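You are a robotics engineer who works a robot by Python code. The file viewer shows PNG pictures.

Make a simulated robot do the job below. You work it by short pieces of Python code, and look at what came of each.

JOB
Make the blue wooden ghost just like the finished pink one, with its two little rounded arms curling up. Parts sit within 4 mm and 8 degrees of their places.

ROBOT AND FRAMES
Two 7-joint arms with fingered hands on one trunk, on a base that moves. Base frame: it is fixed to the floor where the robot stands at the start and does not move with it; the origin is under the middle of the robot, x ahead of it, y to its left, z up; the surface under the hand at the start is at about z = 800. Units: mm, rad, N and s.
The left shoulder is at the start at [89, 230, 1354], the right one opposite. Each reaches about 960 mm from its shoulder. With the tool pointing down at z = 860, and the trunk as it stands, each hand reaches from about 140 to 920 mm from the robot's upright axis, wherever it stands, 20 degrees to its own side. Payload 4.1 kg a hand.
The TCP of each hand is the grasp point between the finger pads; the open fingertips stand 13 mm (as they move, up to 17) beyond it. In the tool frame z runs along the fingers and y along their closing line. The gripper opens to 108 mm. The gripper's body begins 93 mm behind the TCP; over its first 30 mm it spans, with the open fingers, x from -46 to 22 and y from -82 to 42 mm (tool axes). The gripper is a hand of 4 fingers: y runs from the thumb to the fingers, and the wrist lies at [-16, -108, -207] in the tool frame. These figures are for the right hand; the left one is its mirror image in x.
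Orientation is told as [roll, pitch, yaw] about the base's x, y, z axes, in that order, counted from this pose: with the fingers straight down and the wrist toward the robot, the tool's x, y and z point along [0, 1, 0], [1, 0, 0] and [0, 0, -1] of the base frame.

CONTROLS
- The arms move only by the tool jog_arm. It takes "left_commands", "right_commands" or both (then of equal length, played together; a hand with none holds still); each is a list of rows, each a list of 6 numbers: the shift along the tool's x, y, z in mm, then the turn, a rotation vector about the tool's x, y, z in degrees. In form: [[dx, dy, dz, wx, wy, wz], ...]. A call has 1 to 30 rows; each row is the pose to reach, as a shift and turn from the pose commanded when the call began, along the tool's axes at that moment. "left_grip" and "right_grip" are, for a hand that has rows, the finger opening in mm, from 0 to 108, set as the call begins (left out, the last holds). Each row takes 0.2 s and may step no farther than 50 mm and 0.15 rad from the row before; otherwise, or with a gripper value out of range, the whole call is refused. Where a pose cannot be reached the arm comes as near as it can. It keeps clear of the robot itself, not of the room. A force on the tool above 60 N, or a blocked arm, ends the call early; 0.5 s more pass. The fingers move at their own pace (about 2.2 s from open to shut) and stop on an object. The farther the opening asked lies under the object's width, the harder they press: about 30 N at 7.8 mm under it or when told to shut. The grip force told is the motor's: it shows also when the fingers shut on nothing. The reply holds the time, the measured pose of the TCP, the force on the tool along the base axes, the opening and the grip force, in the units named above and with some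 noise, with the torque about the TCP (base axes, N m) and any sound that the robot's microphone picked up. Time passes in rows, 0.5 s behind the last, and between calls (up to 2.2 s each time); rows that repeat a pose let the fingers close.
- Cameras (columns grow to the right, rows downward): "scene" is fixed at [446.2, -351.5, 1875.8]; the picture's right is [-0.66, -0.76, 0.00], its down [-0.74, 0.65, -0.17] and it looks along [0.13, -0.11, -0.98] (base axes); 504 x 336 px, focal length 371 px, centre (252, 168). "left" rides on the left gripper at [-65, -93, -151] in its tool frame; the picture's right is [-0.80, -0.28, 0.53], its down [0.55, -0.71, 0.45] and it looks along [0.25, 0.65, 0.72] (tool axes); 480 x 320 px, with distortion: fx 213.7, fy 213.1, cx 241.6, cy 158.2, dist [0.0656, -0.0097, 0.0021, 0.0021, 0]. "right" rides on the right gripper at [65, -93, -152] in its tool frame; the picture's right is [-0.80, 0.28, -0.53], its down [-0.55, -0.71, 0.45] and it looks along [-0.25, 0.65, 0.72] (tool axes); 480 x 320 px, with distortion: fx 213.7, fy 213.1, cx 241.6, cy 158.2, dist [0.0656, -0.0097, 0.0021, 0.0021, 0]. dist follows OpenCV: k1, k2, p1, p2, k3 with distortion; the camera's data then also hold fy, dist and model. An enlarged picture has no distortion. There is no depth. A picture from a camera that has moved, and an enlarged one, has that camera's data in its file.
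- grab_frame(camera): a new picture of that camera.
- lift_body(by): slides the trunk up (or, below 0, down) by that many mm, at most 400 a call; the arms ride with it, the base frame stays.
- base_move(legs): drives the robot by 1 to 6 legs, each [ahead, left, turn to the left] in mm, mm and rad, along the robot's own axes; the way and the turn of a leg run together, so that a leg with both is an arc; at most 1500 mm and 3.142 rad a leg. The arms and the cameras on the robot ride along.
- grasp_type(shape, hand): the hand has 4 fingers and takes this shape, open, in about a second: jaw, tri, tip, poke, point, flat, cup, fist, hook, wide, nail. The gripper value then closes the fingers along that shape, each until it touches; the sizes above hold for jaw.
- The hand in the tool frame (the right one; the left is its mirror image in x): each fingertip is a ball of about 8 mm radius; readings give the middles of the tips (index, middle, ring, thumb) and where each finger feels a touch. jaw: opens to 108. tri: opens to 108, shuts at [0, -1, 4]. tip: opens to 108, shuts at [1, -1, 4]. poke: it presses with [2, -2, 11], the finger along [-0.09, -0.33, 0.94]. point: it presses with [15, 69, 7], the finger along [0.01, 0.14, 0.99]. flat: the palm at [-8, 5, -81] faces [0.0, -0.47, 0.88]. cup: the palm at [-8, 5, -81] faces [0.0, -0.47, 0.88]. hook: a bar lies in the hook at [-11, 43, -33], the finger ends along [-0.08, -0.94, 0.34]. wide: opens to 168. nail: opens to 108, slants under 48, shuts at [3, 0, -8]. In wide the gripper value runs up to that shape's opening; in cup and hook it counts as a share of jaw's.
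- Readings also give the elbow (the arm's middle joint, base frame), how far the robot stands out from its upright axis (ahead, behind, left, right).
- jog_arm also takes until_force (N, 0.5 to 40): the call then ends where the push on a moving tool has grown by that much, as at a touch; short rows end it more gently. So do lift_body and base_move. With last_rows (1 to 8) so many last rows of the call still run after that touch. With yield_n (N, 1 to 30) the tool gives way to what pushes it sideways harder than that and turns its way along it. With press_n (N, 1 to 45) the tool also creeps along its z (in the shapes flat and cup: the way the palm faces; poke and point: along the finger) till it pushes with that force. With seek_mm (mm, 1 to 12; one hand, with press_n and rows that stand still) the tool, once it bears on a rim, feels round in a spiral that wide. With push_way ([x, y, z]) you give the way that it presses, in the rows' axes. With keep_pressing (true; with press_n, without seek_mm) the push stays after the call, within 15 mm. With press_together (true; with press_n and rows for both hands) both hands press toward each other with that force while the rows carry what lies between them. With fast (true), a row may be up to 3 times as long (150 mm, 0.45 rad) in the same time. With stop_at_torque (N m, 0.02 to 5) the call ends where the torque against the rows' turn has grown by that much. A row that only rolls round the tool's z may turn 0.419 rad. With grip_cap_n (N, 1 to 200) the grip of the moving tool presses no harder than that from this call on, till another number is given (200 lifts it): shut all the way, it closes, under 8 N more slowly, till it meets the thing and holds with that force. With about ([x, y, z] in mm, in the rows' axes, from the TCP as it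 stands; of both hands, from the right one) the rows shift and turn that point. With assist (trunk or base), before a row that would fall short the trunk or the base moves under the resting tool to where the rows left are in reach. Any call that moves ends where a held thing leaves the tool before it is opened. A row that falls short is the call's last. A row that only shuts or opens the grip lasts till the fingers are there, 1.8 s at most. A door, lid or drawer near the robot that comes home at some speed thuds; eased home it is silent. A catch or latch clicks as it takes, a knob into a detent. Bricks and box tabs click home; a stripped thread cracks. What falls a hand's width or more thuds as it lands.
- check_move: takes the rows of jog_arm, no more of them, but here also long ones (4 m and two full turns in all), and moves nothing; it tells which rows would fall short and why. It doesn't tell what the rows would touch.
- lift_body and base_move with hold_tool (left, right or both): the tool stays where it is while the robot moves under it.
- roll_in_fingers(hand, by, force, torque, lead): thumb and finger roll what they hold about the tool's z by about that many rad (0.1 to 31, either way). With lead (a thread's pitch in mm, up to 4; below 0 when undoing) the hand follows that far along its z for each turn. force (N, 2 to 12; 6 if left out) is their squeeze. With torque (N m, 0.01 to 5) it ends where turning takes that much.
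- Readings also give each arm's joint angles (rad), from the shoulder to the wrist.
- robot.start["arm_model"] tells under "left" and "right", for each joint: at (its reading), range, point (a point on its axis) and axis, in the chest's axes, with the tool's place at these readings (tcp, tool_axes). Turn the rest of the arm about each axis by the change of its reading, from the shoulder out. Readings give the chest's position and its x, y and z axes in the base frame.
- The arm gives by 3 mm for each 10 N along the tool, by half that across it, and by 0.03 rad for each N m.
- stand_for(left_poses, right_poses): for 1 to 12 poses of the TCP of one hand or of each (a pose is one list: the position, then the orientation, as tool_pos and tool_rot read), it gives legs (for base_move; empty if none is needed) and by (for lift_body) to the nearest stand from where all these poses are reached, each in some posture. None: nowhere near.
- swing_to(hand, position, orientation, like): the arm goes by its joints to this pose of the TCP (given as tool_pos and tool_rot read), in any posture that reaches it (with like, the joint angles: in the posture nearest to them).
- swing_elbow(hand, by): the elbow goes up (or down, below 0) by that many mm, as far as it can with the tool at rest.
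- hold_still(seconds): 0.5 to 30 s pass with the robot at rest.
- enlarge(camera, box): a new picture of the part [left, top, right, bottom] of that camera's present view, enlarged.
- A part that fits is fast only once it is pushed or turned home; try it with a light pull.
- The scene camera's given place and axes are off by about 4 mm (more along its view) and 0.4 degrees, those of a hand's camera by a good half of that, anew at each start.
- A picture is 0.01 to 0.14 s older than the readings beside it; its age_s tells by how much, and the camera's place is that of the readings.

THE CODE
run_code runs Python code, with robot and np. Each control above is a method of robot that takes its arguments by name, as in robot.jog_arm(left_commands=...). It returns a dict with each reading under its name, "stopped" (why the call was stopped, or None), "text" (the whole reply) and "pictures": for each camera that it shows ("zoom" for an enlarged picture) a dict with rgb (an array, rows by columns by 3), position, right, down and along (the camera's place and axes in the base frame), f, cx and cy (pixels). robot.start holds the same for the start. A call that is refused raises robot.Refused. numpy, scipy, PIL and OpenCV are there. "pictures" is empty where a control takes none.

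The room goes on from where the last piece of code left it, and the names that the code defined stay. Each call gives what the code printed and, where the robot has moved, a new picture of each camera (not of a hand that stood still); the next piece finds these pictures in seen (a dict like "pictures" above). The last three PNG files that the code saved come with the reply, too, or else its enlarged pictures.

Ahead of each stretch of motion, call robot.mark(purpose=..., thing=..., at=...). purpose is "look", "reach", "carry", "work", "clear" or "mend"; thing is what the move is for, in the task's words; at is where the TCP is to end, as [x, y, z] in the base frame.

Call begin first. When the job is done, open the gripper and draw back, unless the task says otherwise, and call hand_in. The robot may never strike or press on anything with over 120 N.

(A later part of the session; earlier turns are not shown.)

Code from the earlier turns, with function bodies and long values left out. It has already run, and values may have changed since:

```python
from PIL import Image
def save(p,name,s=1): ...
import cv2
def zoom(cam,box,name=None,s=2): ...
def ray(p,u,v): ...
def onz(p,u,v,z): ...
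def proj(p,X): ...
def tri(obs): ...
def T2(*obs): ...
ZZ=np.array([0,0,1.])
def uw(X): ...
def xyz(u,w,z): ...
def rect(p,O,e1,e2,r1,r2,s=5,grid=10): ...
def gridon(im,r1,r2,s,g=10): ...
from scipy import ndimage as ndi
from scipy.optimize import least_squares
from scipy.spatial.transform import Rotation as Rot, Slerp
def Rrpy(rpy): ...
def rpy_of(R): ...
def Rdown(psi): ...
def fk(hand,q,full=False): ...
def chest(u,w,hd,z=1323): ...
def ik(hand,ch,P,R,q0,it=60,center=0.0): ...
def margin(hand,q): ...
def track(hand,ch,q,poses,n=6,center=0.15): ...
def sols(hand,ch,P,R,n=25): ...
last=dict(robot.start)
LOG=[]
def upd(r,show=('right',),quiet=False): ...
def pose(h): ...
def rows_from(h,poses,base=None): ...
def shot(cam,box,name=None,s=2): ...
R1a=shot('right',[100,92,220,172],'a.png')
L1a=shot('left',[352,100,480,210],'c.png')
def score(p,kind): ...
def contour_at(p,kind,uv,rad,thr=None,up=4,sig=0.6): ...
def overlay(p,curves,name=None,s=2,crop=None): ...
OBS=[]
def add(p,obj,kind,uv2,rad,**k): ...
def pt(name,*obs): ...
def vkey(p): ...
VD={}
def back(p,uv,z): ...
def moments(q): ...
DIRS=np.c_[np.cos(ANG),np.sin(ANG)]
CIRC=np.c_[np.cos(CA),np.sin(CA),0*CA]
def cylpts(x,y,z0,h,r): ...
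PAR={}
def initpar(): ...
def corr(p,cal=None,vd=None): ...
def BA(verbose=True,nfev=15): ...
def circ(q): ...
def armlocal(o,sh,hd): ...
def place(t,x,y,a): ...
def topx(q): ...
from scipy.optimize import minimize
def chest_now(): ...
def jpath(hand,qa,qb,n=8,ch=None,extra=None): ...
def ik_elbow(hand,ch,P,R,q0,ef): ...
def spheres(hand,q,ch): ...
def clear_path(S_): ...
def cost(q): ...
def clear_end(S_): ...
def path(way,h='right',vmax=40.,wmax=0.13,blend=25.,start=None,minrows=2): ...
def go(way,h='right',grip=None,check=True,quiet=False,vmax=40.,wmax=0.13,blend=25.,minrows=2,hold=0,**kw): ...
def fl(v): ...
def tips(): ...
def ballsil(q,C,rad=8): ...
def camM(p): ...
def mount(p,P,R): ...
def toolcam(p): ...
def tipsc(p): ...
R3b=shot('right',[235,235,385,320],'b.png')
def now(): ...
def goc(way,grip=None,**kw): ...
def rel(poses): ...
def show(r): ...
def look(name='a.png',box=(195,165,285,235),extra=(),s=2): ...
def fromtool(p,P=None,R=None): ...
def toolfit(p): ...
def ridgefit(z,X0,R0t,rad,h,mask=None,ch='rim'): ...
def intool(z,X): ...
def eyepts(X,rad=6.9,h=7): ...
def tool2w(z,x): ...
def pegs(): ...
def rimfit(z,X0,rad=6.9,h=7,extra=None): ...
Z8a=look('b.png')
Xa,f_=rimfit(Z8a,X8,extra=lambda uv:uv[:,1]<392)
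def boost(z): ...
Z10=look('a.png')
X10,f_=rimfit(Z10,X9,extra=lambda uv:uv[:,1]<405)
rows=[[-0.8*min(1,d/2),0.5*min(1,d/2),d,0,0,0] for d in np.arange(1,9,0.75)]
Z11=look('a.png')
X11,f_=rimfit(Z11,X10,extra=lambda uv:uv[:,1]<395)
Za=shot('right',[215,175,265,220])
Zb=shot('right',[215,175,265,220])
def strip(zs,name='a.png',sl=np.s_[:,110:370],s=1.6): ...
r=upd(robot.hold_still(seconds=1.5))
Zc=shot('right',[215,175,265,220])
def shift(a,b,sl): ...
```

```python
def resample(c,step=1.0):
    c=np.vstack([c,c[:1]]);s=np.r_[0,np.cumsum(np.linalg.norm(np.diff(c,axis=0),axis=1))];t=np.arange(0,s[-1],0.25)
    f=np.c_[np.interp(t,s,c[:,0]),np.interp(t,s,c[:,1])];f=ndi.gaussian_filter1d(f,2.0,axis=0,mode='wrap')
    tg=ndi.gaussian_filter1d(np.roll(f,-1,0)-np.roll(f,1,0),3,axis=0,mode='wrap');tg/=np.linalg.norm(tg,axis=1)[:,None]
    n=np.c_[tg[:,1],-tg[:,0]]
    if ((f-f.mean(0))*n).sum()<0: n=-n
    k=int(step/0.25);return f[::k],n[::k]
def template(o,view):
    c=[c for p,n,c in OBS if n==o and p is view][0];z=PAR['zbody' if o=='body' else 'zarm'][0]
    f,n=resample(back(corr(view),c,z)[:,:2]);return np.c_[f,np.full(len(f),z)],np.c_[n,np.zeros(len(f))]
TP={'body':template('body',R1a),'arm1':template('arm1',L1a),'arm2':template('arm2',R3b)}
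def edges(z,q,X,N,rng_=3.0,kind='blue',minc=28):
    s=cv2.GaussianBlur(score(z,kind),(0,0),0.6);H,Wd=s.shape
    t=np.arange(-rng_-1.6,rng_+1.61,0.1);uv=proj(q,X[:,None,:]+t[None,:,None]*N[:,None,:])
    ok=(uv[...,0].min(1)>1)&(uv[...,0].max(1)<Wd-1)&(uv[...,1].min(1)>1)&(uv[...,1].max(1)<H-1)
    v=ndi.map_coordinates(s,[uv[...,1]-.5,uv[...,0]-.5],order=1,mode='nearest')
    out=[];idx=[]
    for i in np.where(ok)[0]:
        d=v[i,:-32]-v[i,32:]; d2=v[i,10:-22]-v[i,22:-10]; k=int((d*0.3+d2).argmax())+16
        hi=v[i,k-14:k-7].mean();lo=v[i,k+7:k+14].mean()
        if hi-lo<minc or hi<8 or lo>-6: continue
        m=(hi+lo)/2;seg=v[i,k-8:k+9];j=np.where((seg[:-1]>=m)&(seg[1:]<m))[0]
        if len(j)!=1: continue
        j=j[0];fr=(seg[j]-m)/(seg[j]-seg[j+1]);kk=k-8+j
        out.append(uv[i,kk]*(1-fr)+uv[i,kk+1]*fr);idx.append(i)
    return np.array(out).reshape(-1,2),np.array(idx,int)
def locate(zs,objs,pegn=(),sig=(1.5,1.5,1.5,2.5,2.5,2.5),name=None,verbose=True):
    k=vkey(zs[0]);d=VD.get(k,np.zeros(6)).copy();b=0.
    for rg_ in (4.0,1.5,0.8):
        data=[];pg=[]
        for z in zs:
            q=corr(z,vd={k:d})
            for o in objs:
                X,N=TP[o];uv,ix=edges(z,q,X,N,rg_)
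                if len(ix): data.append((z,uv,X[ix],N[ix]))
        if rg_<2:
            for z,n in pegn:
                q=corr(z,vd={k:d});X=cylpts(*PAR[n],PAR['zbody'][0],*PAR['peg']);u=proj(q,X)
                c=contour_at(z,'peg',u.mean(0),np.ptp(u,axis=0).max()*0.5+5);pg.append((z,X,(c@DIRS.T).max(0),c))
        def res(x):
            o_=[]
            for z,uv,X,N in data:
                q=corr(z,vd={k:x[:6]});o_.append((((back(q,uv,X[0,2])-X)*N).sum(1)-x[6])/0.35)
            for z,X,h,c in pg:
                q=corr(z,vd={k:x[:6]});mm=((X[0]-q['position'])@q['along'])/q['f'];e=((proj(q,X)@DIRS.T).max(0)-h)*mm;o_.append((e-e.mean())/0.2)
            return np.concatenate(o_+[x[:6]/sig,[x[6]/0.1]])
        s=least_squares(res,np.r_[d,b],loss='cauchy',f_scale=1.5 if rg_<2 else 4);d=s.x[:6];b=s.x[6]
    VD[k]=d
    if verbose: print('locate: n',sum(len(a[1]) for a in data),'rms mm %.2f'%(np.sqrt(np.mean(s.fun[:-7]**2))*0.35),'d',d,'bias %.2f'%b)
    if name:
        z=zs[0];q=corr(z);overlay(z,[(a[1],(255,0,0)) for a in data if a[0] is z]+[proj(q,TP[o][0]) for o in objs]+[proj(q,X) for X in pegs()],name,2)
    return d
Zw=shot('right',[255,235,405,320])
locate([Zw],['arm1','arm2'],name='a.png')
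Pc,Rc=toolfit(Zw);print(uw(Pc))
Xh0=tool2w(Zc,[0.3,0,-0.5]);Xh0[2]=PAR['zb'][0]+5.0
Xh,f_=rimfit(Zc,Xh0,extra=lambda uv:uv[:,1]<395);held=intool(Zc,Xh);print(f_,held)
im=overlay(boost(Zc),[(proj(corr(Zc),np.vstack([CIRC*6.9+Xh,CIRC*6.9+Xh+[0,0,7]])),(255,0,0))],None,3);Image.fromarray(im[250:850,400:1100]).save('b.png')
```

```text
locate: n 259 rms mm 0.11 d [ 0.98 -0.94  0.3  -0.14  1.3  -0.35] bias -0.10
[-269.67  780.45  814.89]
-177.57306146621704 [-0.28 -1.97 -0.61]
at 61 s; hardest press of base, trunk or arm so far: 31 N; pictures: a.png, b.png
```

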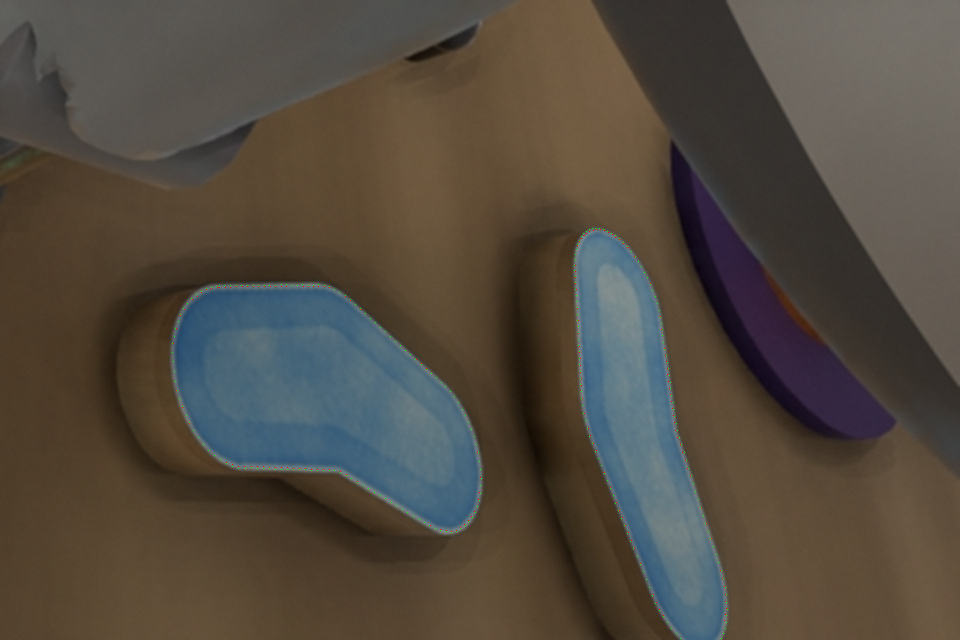

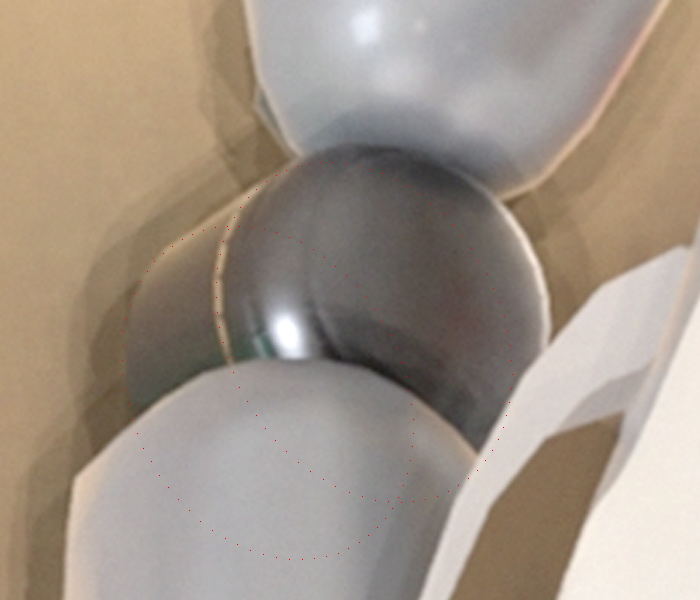

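```python
def overlay(p,curves,name=None,s=2,crop=None):
    im=cv2.resize(np.asarray(p['rgb']).astype(np.uint8),None,fx=s,fy=s,interpolation=cv2.INTER_CUBIC)
    for c in curves:
        col=(0,255,0)
        if isinstance(c,tuple): c,col=c
        for q in np.atleast_2d(c):
            if np.all(np.isfinite(q)) and abs(q).max()<5000:
                x,y=int(round(q[0]*s-1)),int(round(q[1]*s-1))
                if 0<=x<im.shape[1]-1 and 0<=y<im.shape[0]-1: im[y:y+2,x:x+2]=col
    if name: Image.fromarray(im).save(name)
    return im
def ridgeim(z,k=1.0):
    a=cv2.GaussianBlur(np.asarray(z['rgb']).astype(np.float32),(0,0),0.8*k);s=a[...,0]+a[...,1]
    return np.clip(s-cv2.GaussianBlur(s,(0,0),2.5*k),-6,12)
def capcurve(q,X,rad,h=7,rho=2.0,H=10.3):
    v=(q['position']-X);al=np.arctan2(np.linalg.norm(v[:2]),v[2]);v/=np.linalg.norm(v);vh=v[:2]/np.linalg.norm(v[:2])
    c=CIRC[:,:2]@vh;near=c>0.1;far=c<-0.25
    ph=np.arctan(np.maximum(-c,0)*np.tan(al))
    F=X+CIRC*(rad-rho+rho*np.cos(ph))[:,None]+np.outer(H-rho+rho*np.sin(ph),ZZ)
    return np.vstack([(X+CIRC*rad+[0,0,h])[near],F[far]])
def grey_mask(z,polys):
    m=np.ones(z['rgb'].shape[:2],np.uint8)
    for p in polys: cv2.fillPoly(m,[np.round(p).astype(np.int32)],0)
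    return m.astype(np.float32)
def capfit(z,X0,rad=6.85,rho=2.0,H=10.3,polys=(),rg_=3,k=None):
    q=corr(z);rd=ridgeim(z,k or max(1,z['f']/1200))*grey_mask(z,polys)
    def f(d):
        uv=proj(q,capcurve(q,X0+[d[0],d[1],0],rad,7,rho,H));return -ndi.map_coordinates(rd,[uv[:,1]-.5,uv[:,0]-.5],order=1).sum()
    g=np.arange(-rg_,rg_+.01,0.25);c=np.array([[f((x,y)) for y in g] for x in g]);i,j=np.unravel_index(c.argmin(),c.shape)
    s_=minimize(f,[g[i],g[j]],method='Nelder-Mead',options=dict(xatol=0.01,initial_simplex=np.array([g[i],g[j]])+[[0,0],[.2,0],[0,.2]]))
    return X0+[s_.x[0],s_.x[1],0],s_.fun
for rho,H in ((1.5,10),(2,10),(2,10.4),(3,10.5),(3,11),(2.5,10.6)):
    print(rho,H,[ (round(f),intool(z,X)[:2]) for z,X0 in ((Z11,X11),(Z10,X10),(Z8a,Xa)) for X,f in [capfit(z,X0,6.85,rho,H,rg_=1)]])
```

```text
1.5 10 [(-595, array([-0.11, -0.19])), (-590, array([-0.2,  0.2])), (-586, array([ 1.08, -2.05]))]
2 10 [(-385, array([-0.12, -0.2 ])), (-407, array([-0.24,  0.27])), (-434, array([ 0.98, -1.85]))]
2 10.4 [(-629, array([-0.11, -0.22])), (-618, array([-0.18,  0.18])), (-601, array([ 1.08, -2.09]))]
3 10.5 [(-295, array([-0.16, -0.33])), (-278, array([-0.26,  0.23])), (-350, array([ 0.81, -1.64]))]
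3 11 [(-607, array([-0.11, -0.2 ])), (-603, array([-0.17,  0.22])), (-581, array([ 1.03, -2.02]))]
2.5 10.6 [(-570, array([-0.1 , -0.16])), (-571, array([-0.19,  0.23])), (-566, array([ 1.03, -2.01]))]
at 61 s; hardest press of base, trunk or arm so far: 31 N; pictures: none, as the robot has not moved
```

```python
def thumbpoly(z,rad=8.3): return ballsil(corr(z),tipsc(z)[3],rad)
def palmpoly(z):
    k=z['f']/Zc['f'];pts_=np.array([[296,240],[306,200],[330,178],[365,165],[480,100],[480,320],[280,320]],float)
    return (pts_-[Zc['cx'],Zc['cy']])*k+[z['cx'],z['cy']]
Xh,f_=capfit(Zc,Xh,6.85,2,10.4,[thumbpoly(Zc),palmpoly(Zc)]);held=intool(Zc,Xh);print(f_,held)
q=corr(Zc);im=overlay(boost(Zc),[(proj(q,capcurve(q,Xh,6.85,7,2,10.4)),(255,0,0)),(proj(q,CIRC*6.85+Xh),(0,255,0)),(thumbpoly(Zc),(0,0,255)),(palmpoly(Zc),(0,0,255))],None,3);Image.fromarray(im[250:850,400:1100]).save('b.png')
Rtilt=Rc.T@Rdown(75);print(np.degrees(Rot.from_matrix(Rtilt).as_rotvec()))
```

```text
-229.66436767578125 [-0.28 -1.46 -0.58]
[ 3.07  0.01 -0.05]
at 61 s; hardest press of base, trunk or arm so far: 31 N; pictures: b.png
```

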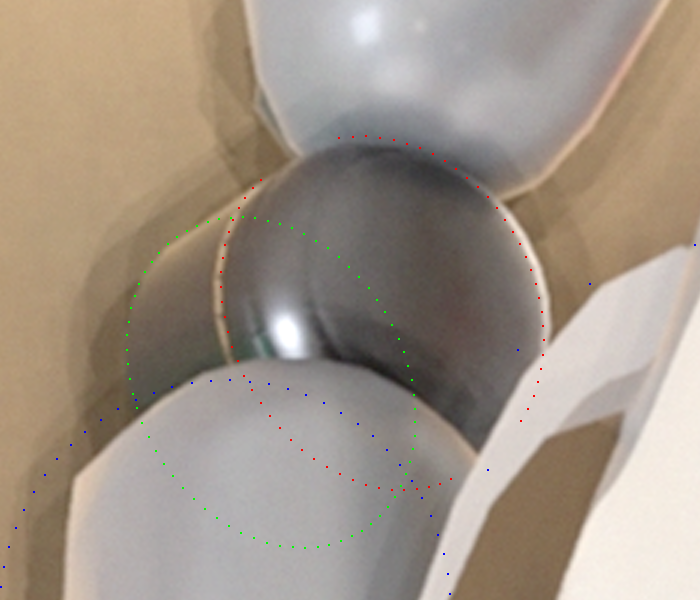

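```python
def thumbpoly(z,rad=8.3):
    P,R=toolfit(z);return ballsil(corr(z),P+R@np.array(last['right_fingertips'][3]),rad)
held=np.array([-0.25,-1.7,-0.6]);TILT=Rot.from_euler('x',-3,degrees=True).as_matrix()
def gofit(way,z,grip=None,**kw):
    Pc,Rc=toolfit(z);ps=path(way,'right',kw.pop('vmax',35.),kw.pop('wmax',0.12),kw.pop('blend',20.),start=(Pc,Rc),minrows=kw.pop('minrows',2))
    ps+=[ps[-1]]*kw.pop('hold',0);rows=rows_from('right',ps,(Pc,Rc));assert len(rows)<=30,len(rows)
    if kw.pop('check',True):
        c=robot.check_move(right_commands=rows)
        if 'every row is in reach' not in c['text']: print('NOT MOVED:',c['text']);return None
    if grip is not None: kw['right_grip']=float(grip)
    r=upd(robot.jog_arm(right_commands=rows,**kw));show(r);return r
R_=Rdown(55)@TILT;pegtop=PAR['zbody'][0]+PAR['peg'][0]
Tg=np.r_[PAR['pER'],pegtop]-R_@held
robot.mark(purpose='carry',thing='eye',at=fl(Tg-[0,0,4.7]))
Pc,Rc=toolfit(Zc)
r=gofit([(Pc+[0,0,32],Rc),(Tg+[0,0,25],R_),(Tg+[0,0,20],R_)],Zc,vmax=25,blend=16)
H1=shot('right',[215,175,265,220]);H1w=shot('right',[170,150,290,250])
locate([H1w],['body'],name='a.png');strip([Zc,H1],'b.png')
```

```text
t 63.2 stopped: None
  right uwz [-110.47  852.81  844.9 ] rp [ 0.06 -2.92] psi 55.0 F [ 0.53 -0.12  0.2 ] M [ 0.04 -0.    0.01] w 9.7 gf 1.7
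   q [ 0.97  1.36 -1.71  2.25  0.11 -0.85  1.67] elb [ 287.  877. 1205.]
  extra {'right_touch': [[1.0, 7.2, -6.4], None, None, [1.3, -7.3, -7.7]], "right joints allow a turn about the tool's z of": [1.745, -6.283], 'hardest press of base, trunk or arm so far': '31 N', 'stops so far': 2}
   cam-tool uwz [-111.66  853.83  847.06] rp [-0.03 -2.86] psi 55.11 tips [1.9, 12.4, -6.6] [1.2, -14.1, -8.8]
locate: n 152 rms mm 0.08 d [ 0.15  0.12 -1.22  0.46  0.86  0.58] bias -0.02
at 63 s; hardest press of base, trunk or arm so far: 31 N; pictures: scene, right, a.png, b.png
```

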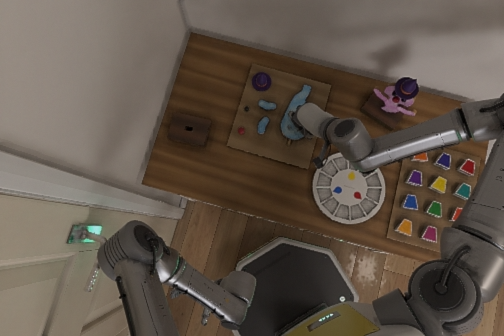

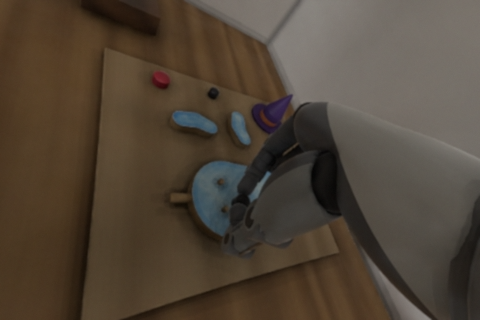

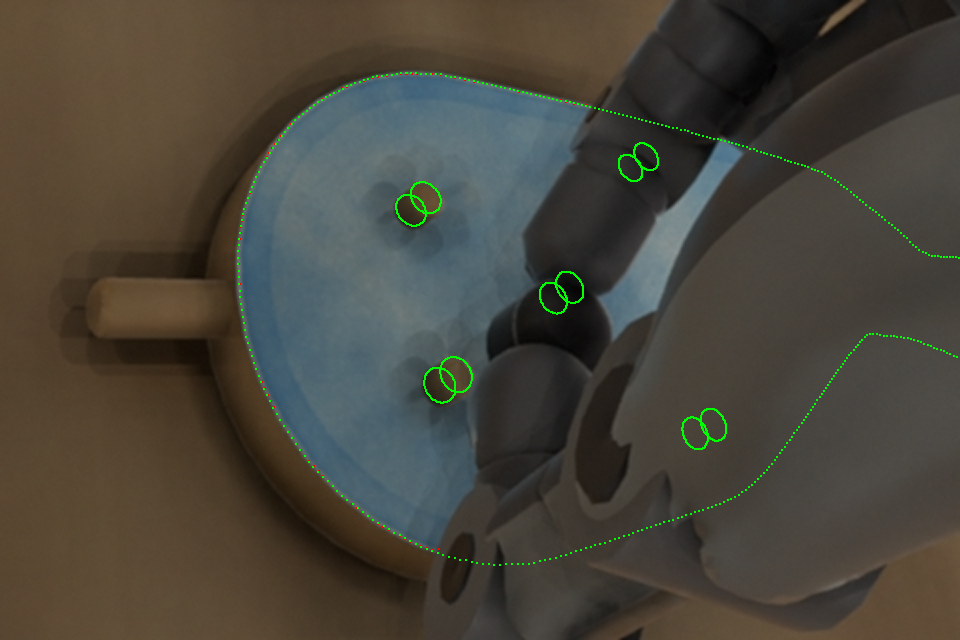

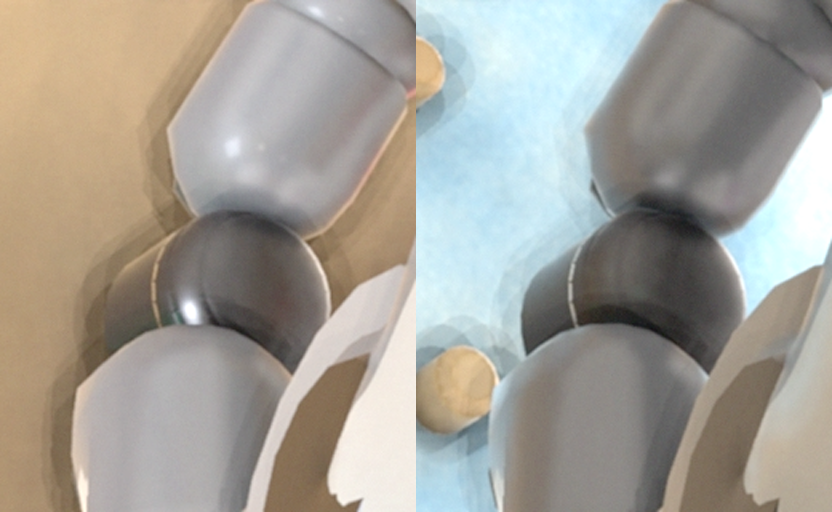

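```python
H1x=shot('right',[150,85,300,185]);H1p=shot('right',[200,170,260,225])
locate([H1w,H1x],['body','arm1','arm2'],pegn=[(H1p,'pER'),(H1p,'pEL')])
q=corr(H1p);overlay(boost(H1p),[(proj(q,X[::2]),(255,0,0)) for X in pegs()[:2]],'b.png',2)
def offs(z,peg): 
    d=tool2w(z,held)-np.r_[PAR[peg],PAR['zbody'][0]+PAR['peg'][0]];print('held - peg top (u,w,z)',uw(d));return d
d=offs(H1w,'pER');Pc,Rc=toolfit(H1w)
r=gofit([(Pc-d+[0,0,10],Rc),(Pc-d+[0,0,2.5],Rc)],H1w,vmax=8,blend=4,check=False)
H2w=shot('right',[175,140,295,240]);H2x=shot('right',[150,65,300,165])
locate([H2w,H2x],['body','arm1','arm2'],pegn=[(H2w,'pEL')],name='a.png');d=offs(H2w,'pER')
```

```text
locate: n 514 rms mm 0.13 d [ 0.47 -0.26 -0.25 -1.53 -1.56  0.36] bias -0.07
held - peg top (u,w,z) [ 3.23 -0.98 19.57]
t 64.4 stopped: None
  right uwz [-116.01  855.53  828.8 ] rp [ 0.   -2.92] psi 55.0 F [0.28 0.41 0.7 ] M [-0.02 -0.01 -0.02] w 9.7 gf 1.8
   q [ 0.95  1.32 -1.7   2.21  0.09 -0.84  1.68] elb [ 281.  877. 1191.]
  extra {'right_touch': [[0.9, 7.4, -7.4], None, None, [1.0, -6.8, -7.9]], "right joints allow a turn about the tool's z of": [1.745, -6.109], 'hardest press of base, trunk or arm so far': '31 N', 'stops so far': 2}
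   cam-tool uwz [-117.22  854.46  830.43] rp [-0.08 -2.92] psi 55.09 tips [1.9, 12.4, -6.6] [1.2, -14.1, -8.8]
locate: n 452 rms mm 0.13 d [ 0.74 -0.86  0.32 -1.63 -2.78 -0.31] bias -0.07
held - peg top (u,w,z) [-3.05  0.01  2.87]
at 64 s; hardest press of base, trunk or arm so far: 31 N; pictures: scene, right, b.png, a.png
```

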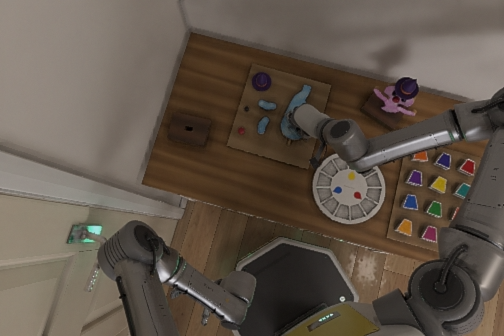

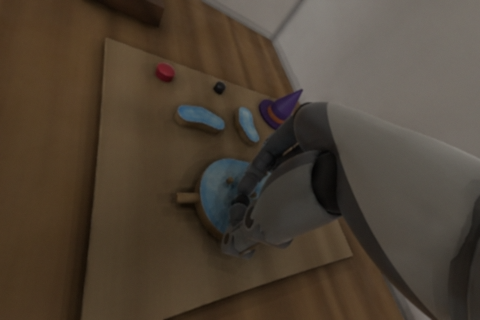

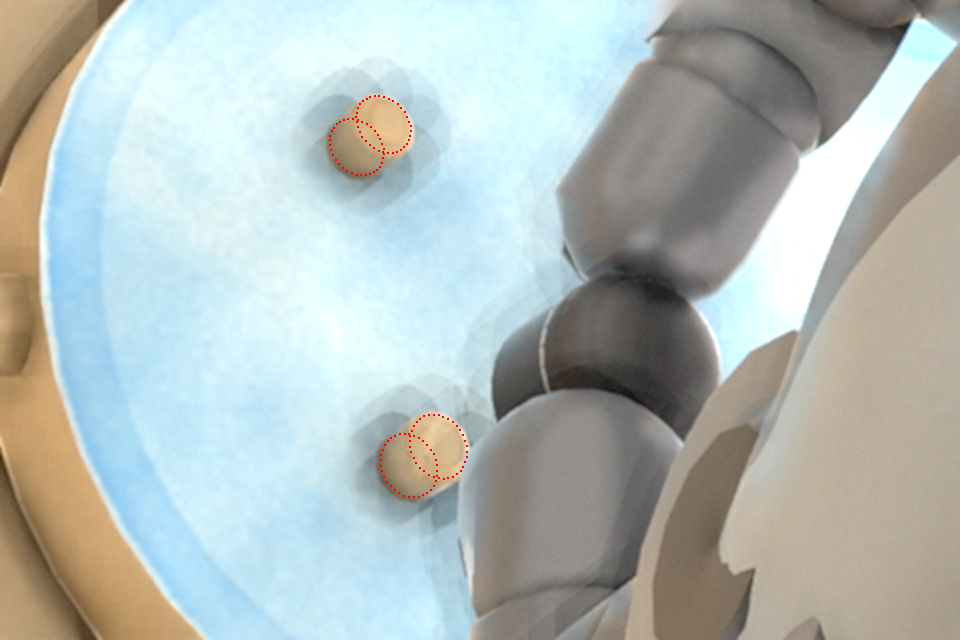

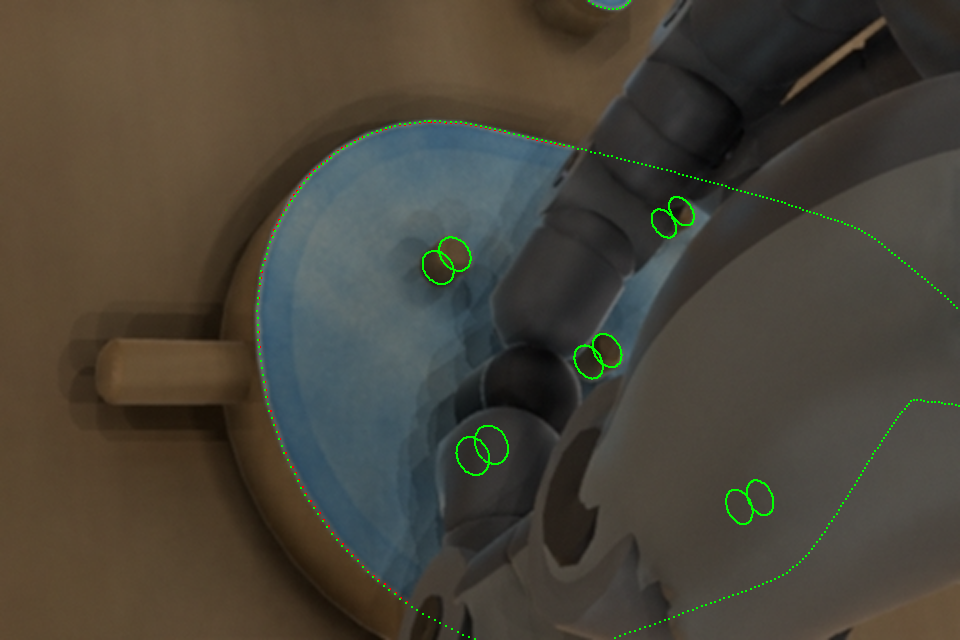

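```python
r=upd(robot.hold_still(seconds=0.6));show(r)
H2w=shot('right',[175,140,295,240]);H2x=shot('right',[150,65,300,165])
locate([H2w,H2x],['body','arm1','arm2'],pegn=[(H2w,'pEL')]);d=offs(H2w,'pER')
print([ (l['t'],uw(np.array(l['chest position']))) for l in LOG[-8:]])
```

```text
t 65.0 stopped: None
  right uwz [-115.96  855.25  828.8 ] rp [ 0.   -2.92] psi 55.0 F [ 0.36 -0.01  0.1 ] M [0.01 0.04 0.01] w 9.7 gf 1.4
   q [ 0.95  1.32 -1.7   2.21  0.09 -0.84  1.68] elb [ 281.  877. 1191.]
  extra {'left_mean force': [0.15, 0.22, -0.3], 'right_mean force': [0.28, 0.08, -0.2], 'right_touch': [[0.7, 6.6, -7.2], None, None, [1.1, -7.3, -8.2]], 'hardest press of base, trunk or arm so far': '31 N', 'stops so far': 2}
   cam-tool uwz [-117.14  854.21  830.5 ] rp [-0.06 -2.92] psi 55.09 tips [1.9, 12.4, -6.6] [1.2, -14.1, -8.8]
locate: n 452 rms mm 0.13 d [ 0.65 -0.85  0.39 -1.62 -2.64 -0.33] bias -0.07
held - peg top (u,w,z) [-3.   -0.25  2.85]
[(53.1, array([  66.02,  283.73, 1225.9 ])), (56.0, array([  66.27,  283.56, 1225.9 ])), (57.1, array([  66.08,  283.81, 1225.9 ])), (59.0, array([  66.02,  283.73, 1225.9 ])), (60.5, array([  66.08,  283.81, 1225.9 ])), (63.2, array([  66.39,  284.08, 1221.2 ])), (64.4, array([  66.47,  284.02, 1221.2 ])), (65.0, array([  66.55,  283.97, 1221.2 ]))]
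at 65 s; hardest press of base, trunk or arm so far: 31 N; pictures: scene, 169_zoom.png, 170_zoom.png
```

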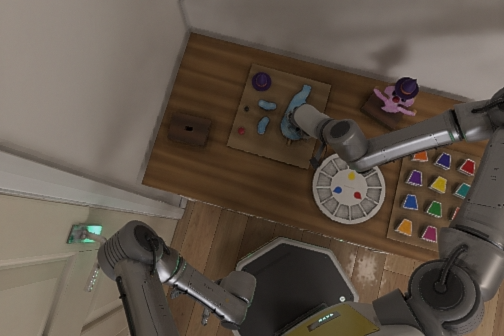

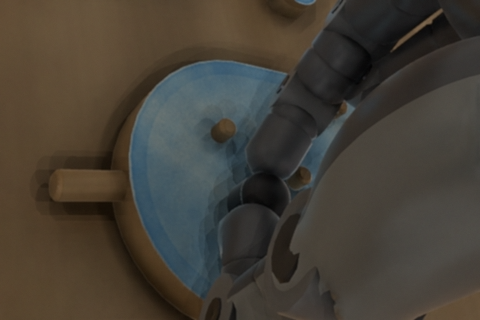

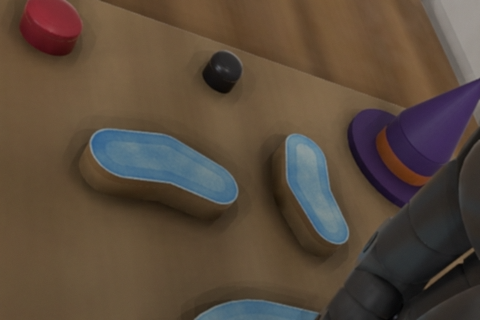

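```python
def nudge(dw,z,n=3,hold=1,**kw):
    Pc,Rc=toolfit(z);s=np.sin(np.linspace(0,np.pi/2,n+1)[1:])**2
    rows=[fl(np.r_[Rc.T@np.asarray(dw)*k,0,0,0]) for k in list(s)+[1]*hold]
    r=upd(robot.jog_arm(right_commands=rows,**kw));show(r);return r
def measure(peg,pegn=('pEL',),objs=('body','arm1','arm2'),name=None,boxes=([175,140,295,240],[150,65,300,165])):
    zs_=[shot('right',b) for b in boxes]
    locate(zs_,list(objs),pegn=[(zs_[0],n) for n in pegn],name=name);return zs_[0],offs(zs_[0],peg)
r=nudge(-d+[0,0,1.2],H2w)
Hz,d=measure('pER',name='a.png')
```

```text
t 65.9 stopped: None
  right uwz [-113.38  854.93  828.2 ] rp [ 0.06 -2.92] psi 55.0 F [-0.33 -0.13 -0.6 ] M [-0.02  0.01  0.03] w 9.7 gf 2.1
   q [ 0.94  1.33 -1.7   2.21  0.08 -0.84  1.68] elb [ 281.  876. 1189.]
  extra {'right_touch': [[1.0, 7.4, -7.2], None, None, [0.3, -5.8, -7.6]], "right joints allow a turn about the tool's z of": [1.745, -6.109], 'hardest press of base, trunk or arm so far': '31 N', 'stops so far': 2}
   cam-tool uwz [-115.26  854.44  829.46] rp [-0.1  -2.93] psi 55.05 tips [1.9, 12.4, -6.6] [1.2, -14.1, -8.8]
locate: n 465 rms mm 0.13 d [ 0.72 -0.04  0.07 -1.48 -4.11 -0.37] bias -0.07
held - peg top (u,w,z) [-0.36 -0.32  1.55]
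at 66 s; hardest press of base, trunk or arm so far: 31 N; pictures: scene, a.png
```

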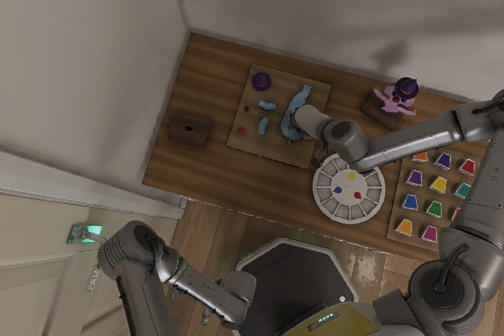

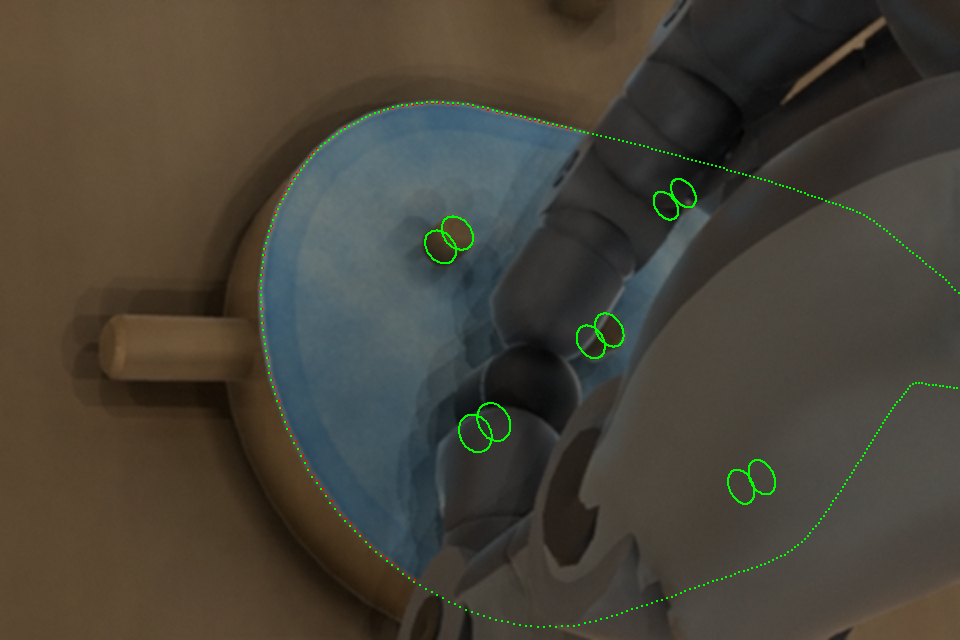

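```python
robot.mark(purpose='work',thing='eye onto its peg',at=fl(toolfit(Hz)[0]-d-[0,0,4.7]))
def lower(z,d,depth,force=2.0,step=0.8,**kw):
    Pc,Rc=toolfit(z);tot=d[2]+depth;n=int(np.ceil(tot/step))
    rows=[fl(np.r_[Rc.T@np.r_[-d[:2],-tot*(i+1)/n],0,0,0]) for i in range(n)]
    r=upd(robot.jog_arm(right_commands=rows,until_force=force,**kw));show(r);return r
r=lower(Hz,d,5.2)
Hz,d=measure('pER',name='a.png');H3=shot('right',[215,175,265,220]);strip([H1,H3],'b.png')
```

```text
t 68.1 stopped: None
  right uwz [-114.27  856.64  822.5 ] rp [ 0.   -2.92] psi 55.0 F [ 0.44 -0.06  1.4 ] M [ 0.    0.04 -0.02] w 9.6 gf 2.2
   q [ 0.93  1.32 -1.7   2.19  0.07 -0.83  1.68] elb [ 280.  873. 1187.]
  extra {'right_touch': [[2.2, 7.1, -6.6], None, None, [1.2, -7.3, -8.0]], "right joints allow a turn about the tool's z of": [1.745, -5.934], 'hardest press of base, trunk or arm so far': '31 N', 'stops so far': 2}
   cam-tool uwz [-114.09  855.87  821.93] rp [-0.11 -2.96] psi 55.28 tips [1.9, 12.4, -6.6] [1.2, -13.2, -8.6]
locate: n 471 rms mm 0.14 d [-1.47 -1.71  0.45 -3.75  7.34  7.43] bias -0.05
held - peg top (u,w,z) [-0.51  0.91 -5.79]
at 68 s; hardest press of base, trunk or arm so far: 31 N; pictures: scene, right, a.png, b.png
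```

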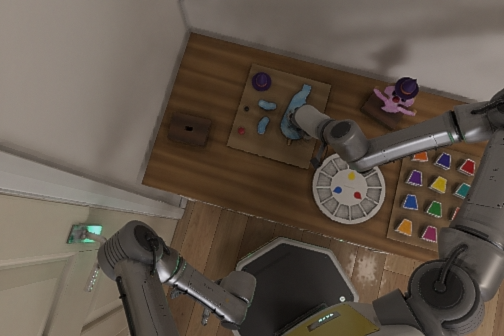

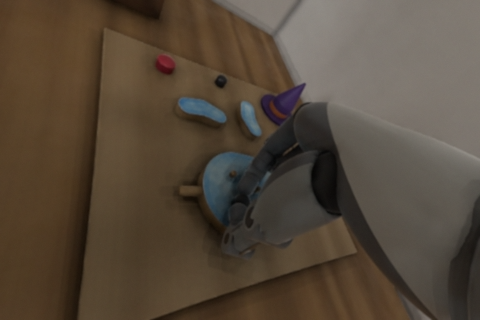

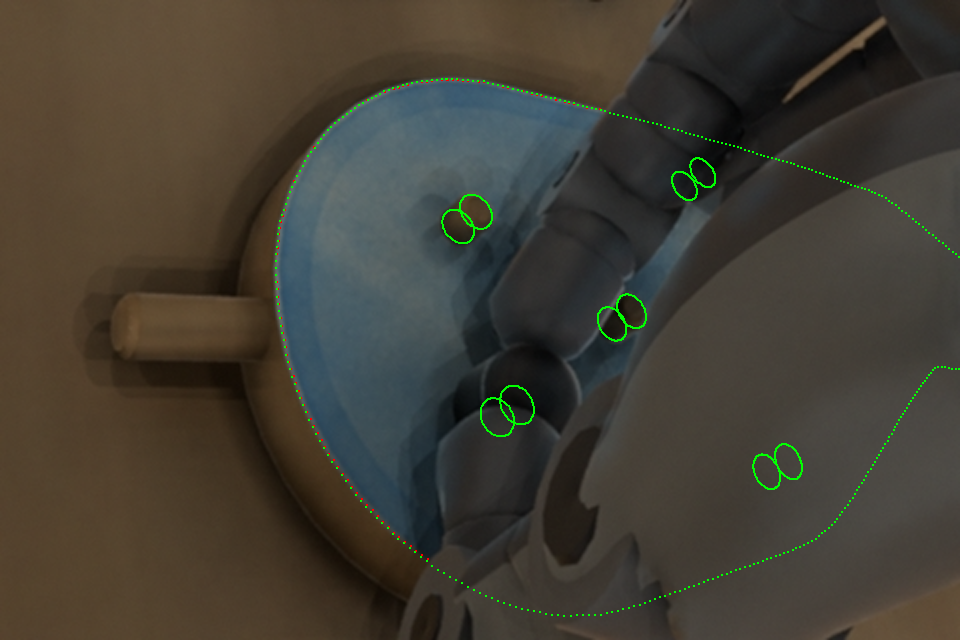

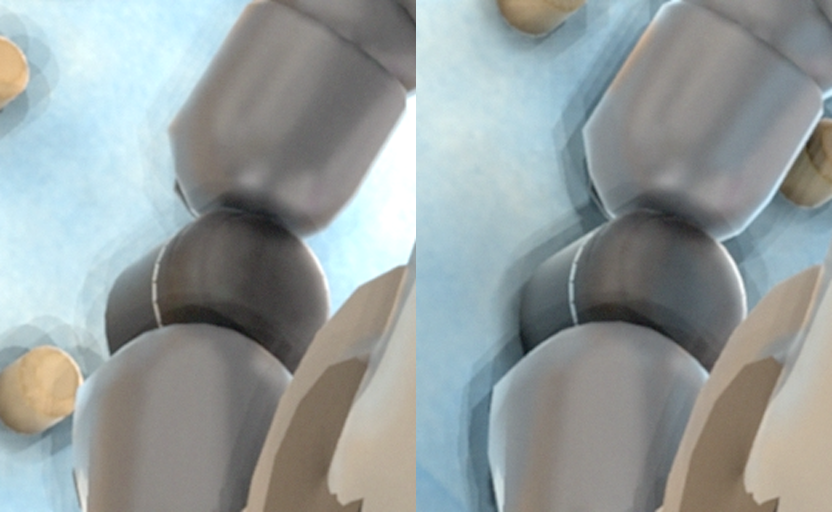

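```python
locate([Hz],['body'],pegn=[(Hz,'pEL')],sig=(2.5,2.5,2.5,3,3,3));d=offs(Hz,'pER')
r=upd(robot.jog_arm(right_commands=[[0]*6]*7,right_grip=0.0,grip_cap_n=8,press_n=12));show(r)
Hz=shot('right',[175,140,295,240]);locate([Hz],['body'],pegn=[(Hz,'pEL')],sig=(2.5,2.5,2.5,3,3,3),name='a.png');d=offs(Hz,'pER')
H4=shot('right',[215,175,265,220]);strip([H3,H4],'b.png')
```

```text
locate: n 132 rms mm 0.09 d [-0.23 -1.22 -1.38 -1.05  1.22  3.66] bias 0.02
held - peg top (u,w,z) [ 0.28  0.08 -4.47]
t 69.6 stopped: None
  right uwz [-115.68  857.24  820.7 ] rp [ 0.06 -3.09] psi 55.1 F [ 2.11 -1.7  12.  ] M [-0.01 -0.02 -0.02] w 11.3 gf 7.8
   q [ 0.92  1.31 -1.7   2.18  0.07 -0.83  1.68] elb [ 280.  873. 1187.]
  extra {'left_mean force': [-0.09, 0.13, 0.03], 'right_mean force': [-1.92, -0.61, 10.03], 'right_touch': [[2.8, 7.6, -5.2], None, None, [2.6, -8.0, -4.3]], "right joints allow a turn about the tool's z of": [1.745, -5.934], 'heard': 'snap', 'hardest press of base, trunk or arm so far': '31 N', 'stops so far': 2}
   cam-tool uwz [-114.68  855.93  819.52] rp [-0.01 -2.96] psi 55.12 tips [3.2, 9.6, -7.5] [0.1, -13.0, -9.6]
locate: n 130 rms mm 0.08 d [ 0.09 -1.13 -2.21  0.85  1.46  1.87] bias 0.02
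held - peg top (u,w,z) [-0.12  0.03 -6.01]
at 70 s; hardest press of base, trunk or arm so far: 31 N; pictures: scene, a.png, b.png
```

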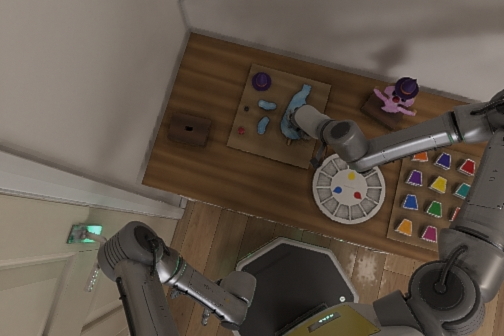

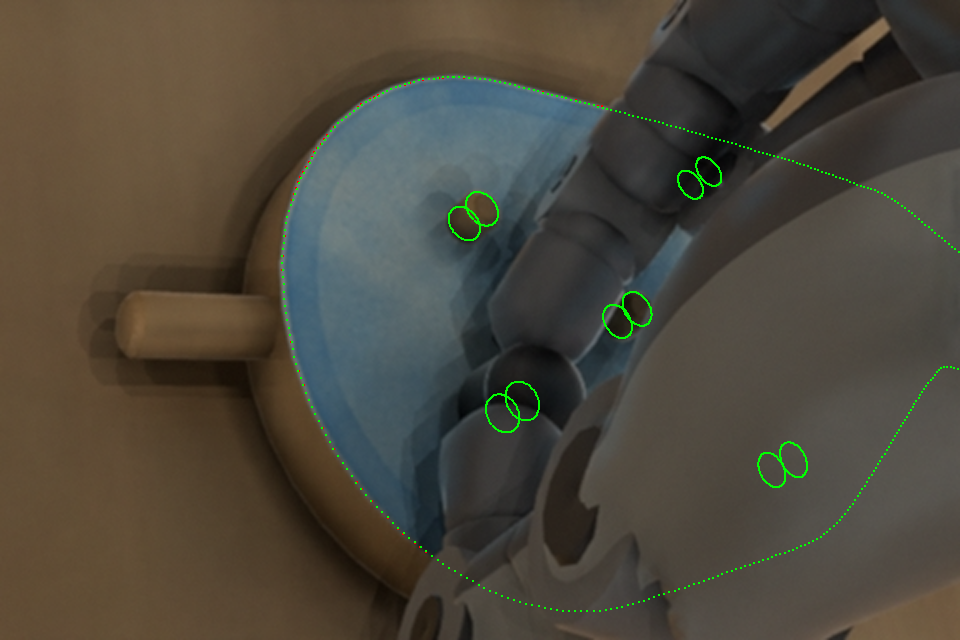

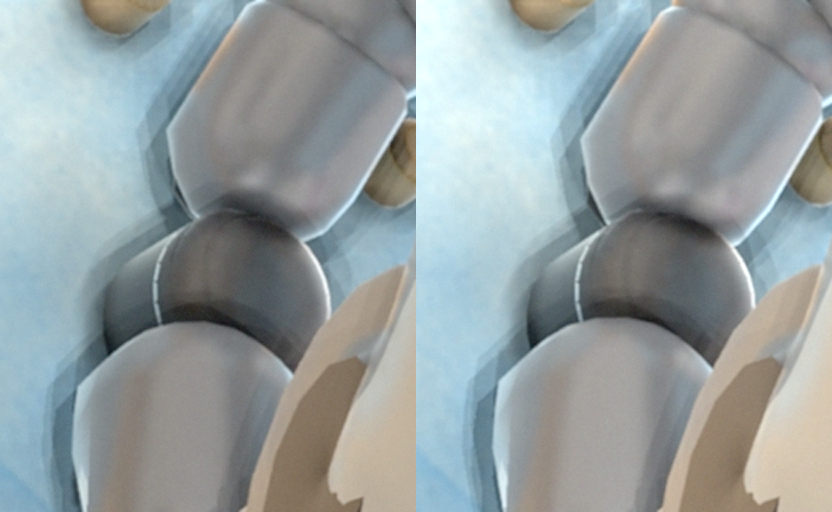

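```python
def move(way,z,tail=(),grip=None,pre=(),vmax=35.,wmax=0.12,blend=18.,check=True,**kw):
    """pre: explicit first poses, way: smooth path, tail: explicit last poses"""
    Pc,Rc=toolfit(z);st_=pre[-1] if pre else (Pc,Rc)
    ps=list(pre)+(path(way,'right',vmax,wmax,blend,start=st_) if way else [])+list(tail)
    rows=rows_from('right',ps,(Pc,Rc));assert len(rows)<=30,len(rows)
    if check:
        c=robot.check_move(right_commands=rows)
        if 'every row is in reach' not in c['text']: print('NOT MOVED:',c['text']);return None
    if grip is not None: kw['right_grip']=float(grip)
    r=upd(robot.jog_arm(right_commands=rows,**kw));show(r);return r
def up(P,R,hs): return [(P+[0,0,h],R) for h in hs]
TILT=Rot.from_euler('x',-2.5,degrees=True).as_matrix();HN=np.array([0.0,-0.6,-0.6])
Pc,Rc=toolfit(Hz)
robot.mark(purpose='clear',thing='eye',at=fl(Pc+[0,0,22]))
r=move([],Hz,pre=up(Pc,Rc,(3,4,6,12,22)),grip=22,check=False)
Hz=shot('right',[175,140,295,240]);Hx=shot('right',[150,65,300,165]);save(boost(Hz),'b.png',2)
locate([Hz,Hx],['arm1','arm2'],name='a.png')
```

```text
t 71.1 stopped: None
  right uwz [-114.71  854.76  835.3 ] rp [ 0.17 -2.86] psi 55.1 F [-0.08  0.06  0.4 ] M [ 0.    0.   -0.04] w 20.7 gf 0.1
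   q [ 0.95  1.34 -1.69  2.22  0.11 -0.84  1.66] elb [ 283.  876. 1195.]
  extra {"right joints allow a turn about the tool's z of": [1.745, -6.109], 'hardest press of base, trunk or arm so far': '31 N', 'stops so far': 2}
   cam-tool uwz [-115.56  855.11  837.21] rp [-0.1  -2.84] psi 55.19 tips [2.5, 18.2, -6.6] [-0.6, -19.3, -9.7]
locate: n 288 rms mm 0.12 d [ 0.2  -0.44  0.04 -0.77  2.03  4.09] bias -0.04
at 71 s; hardest press of base, trunk or arm so far: 31 N; pictures: scene, right, b.png, a.png
```

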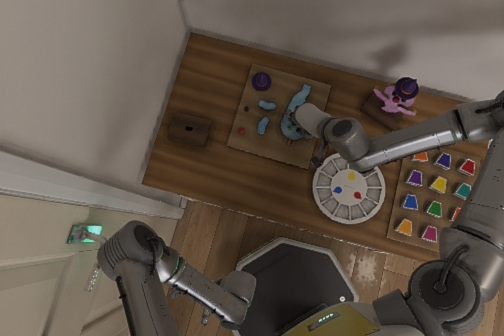

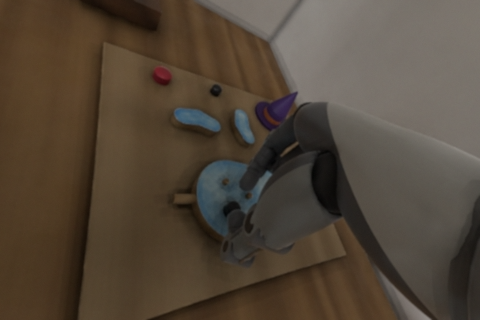

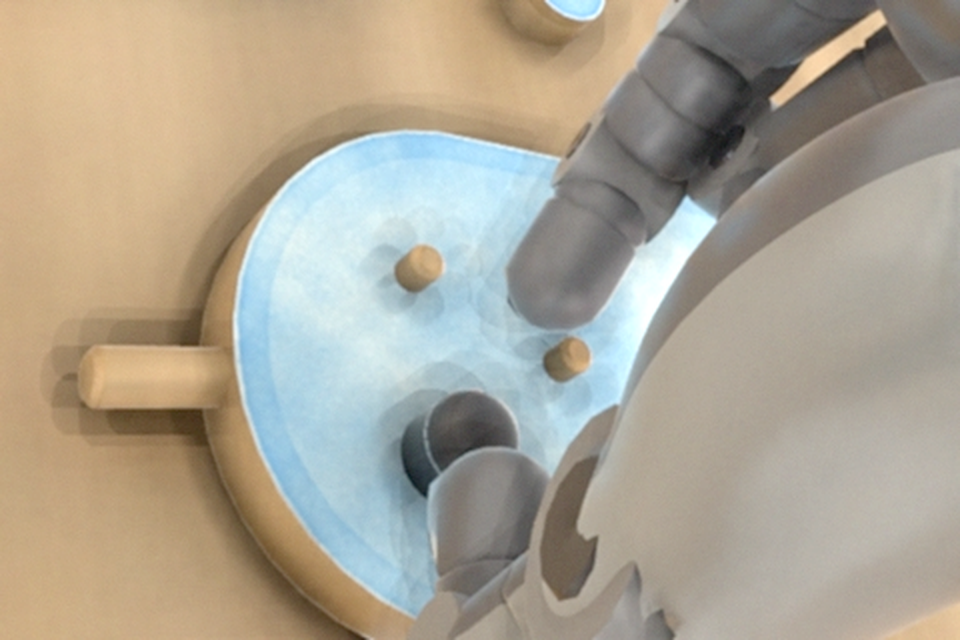

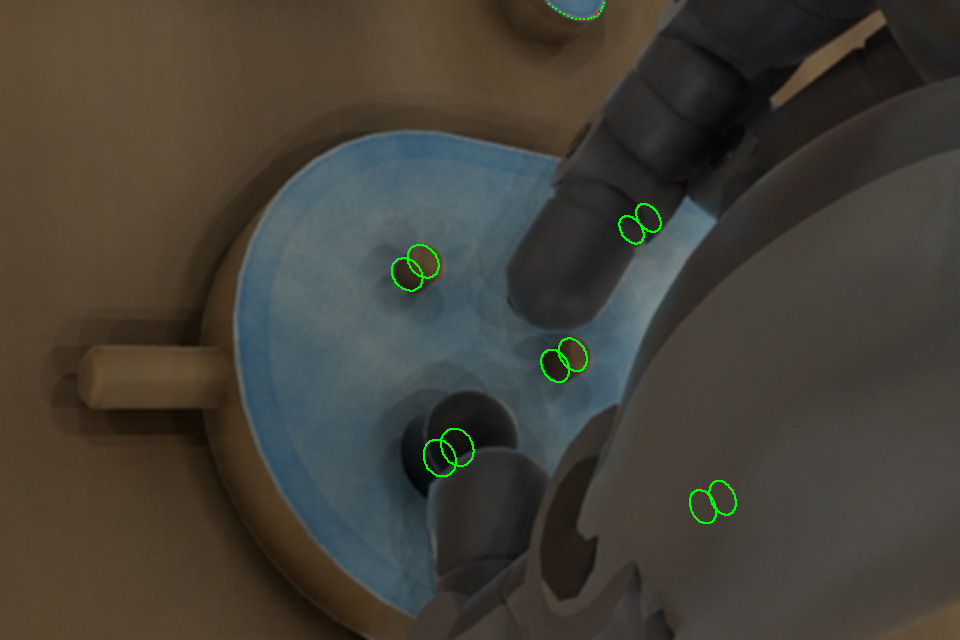

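```python
R_=Rdown(40)@TILT;X1=np.r_[PAR['eye1'],PAR['zb']];G=X1-R_@HN
robot.mark(purpose='reach',thing='second eye',at=fl(G))
Pc,Rc=toolfit(Hz)
r=move([(Pc+[0,0,14],Rc),(G+[0,0,40],R_),(G+[0,0,28],R_)],Hz,tail=up(G,R_,(23,19,16,14,13)),vmax=32,blend=12)
Z=shot('right',[195,165,285,235]);X1,f_=capfit(Z,X1,6.85,2,10.4,[thumbpoly(Z),palmpoly(Z)],rg_=5);print(f_,intool(Z,X1),uw(X1))
def showcap(Z,X,rad=6.85,name='a.png',H=10.4,rho=2):
    q=corr(Z);overlay(boost(Z),[(proj(q,capcurve(q,X,rad,7,rho,H)),(255,0,0)),(proj(q,CIRC*rad+X),(0,255,0))],name,2)
showcap(Z,X1)
```

```text
t 73.9 stopped: None
  right uwz [-277.04  883.89  823.2 ] rp [ 0.23 -2.69] psi 39.9 F [ 0.28  0.05 -0.4 ] M [-0.01 -0.02  0.01] w 21.6 gf 0.1
   q [ 1.13  0.92 -1.64  1.87  0.41 -1.08  1.77] elb [ 118.  885. 1152.]
  extra {"right joints allow a turn about the tool's z of": [1.745, -6.283], 'hardest press of base, trunk or arm so far': '31 N', 'stops so far': 2}
   cam-tool uwz [-277.65  884.54  823.04] rp [ 0.11 -2.77] psi 40.18 tips [2.5, 18.2, -6.6] [0.3, -20.0, -9.2]
-547.9637451171875 [ 0.87 -2.58 12.55] [-277.06  882.46  810.39]
at 74 s; hardest press of base, trunk or arm so far: 31 N; pictures: scene, right, a.png
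```

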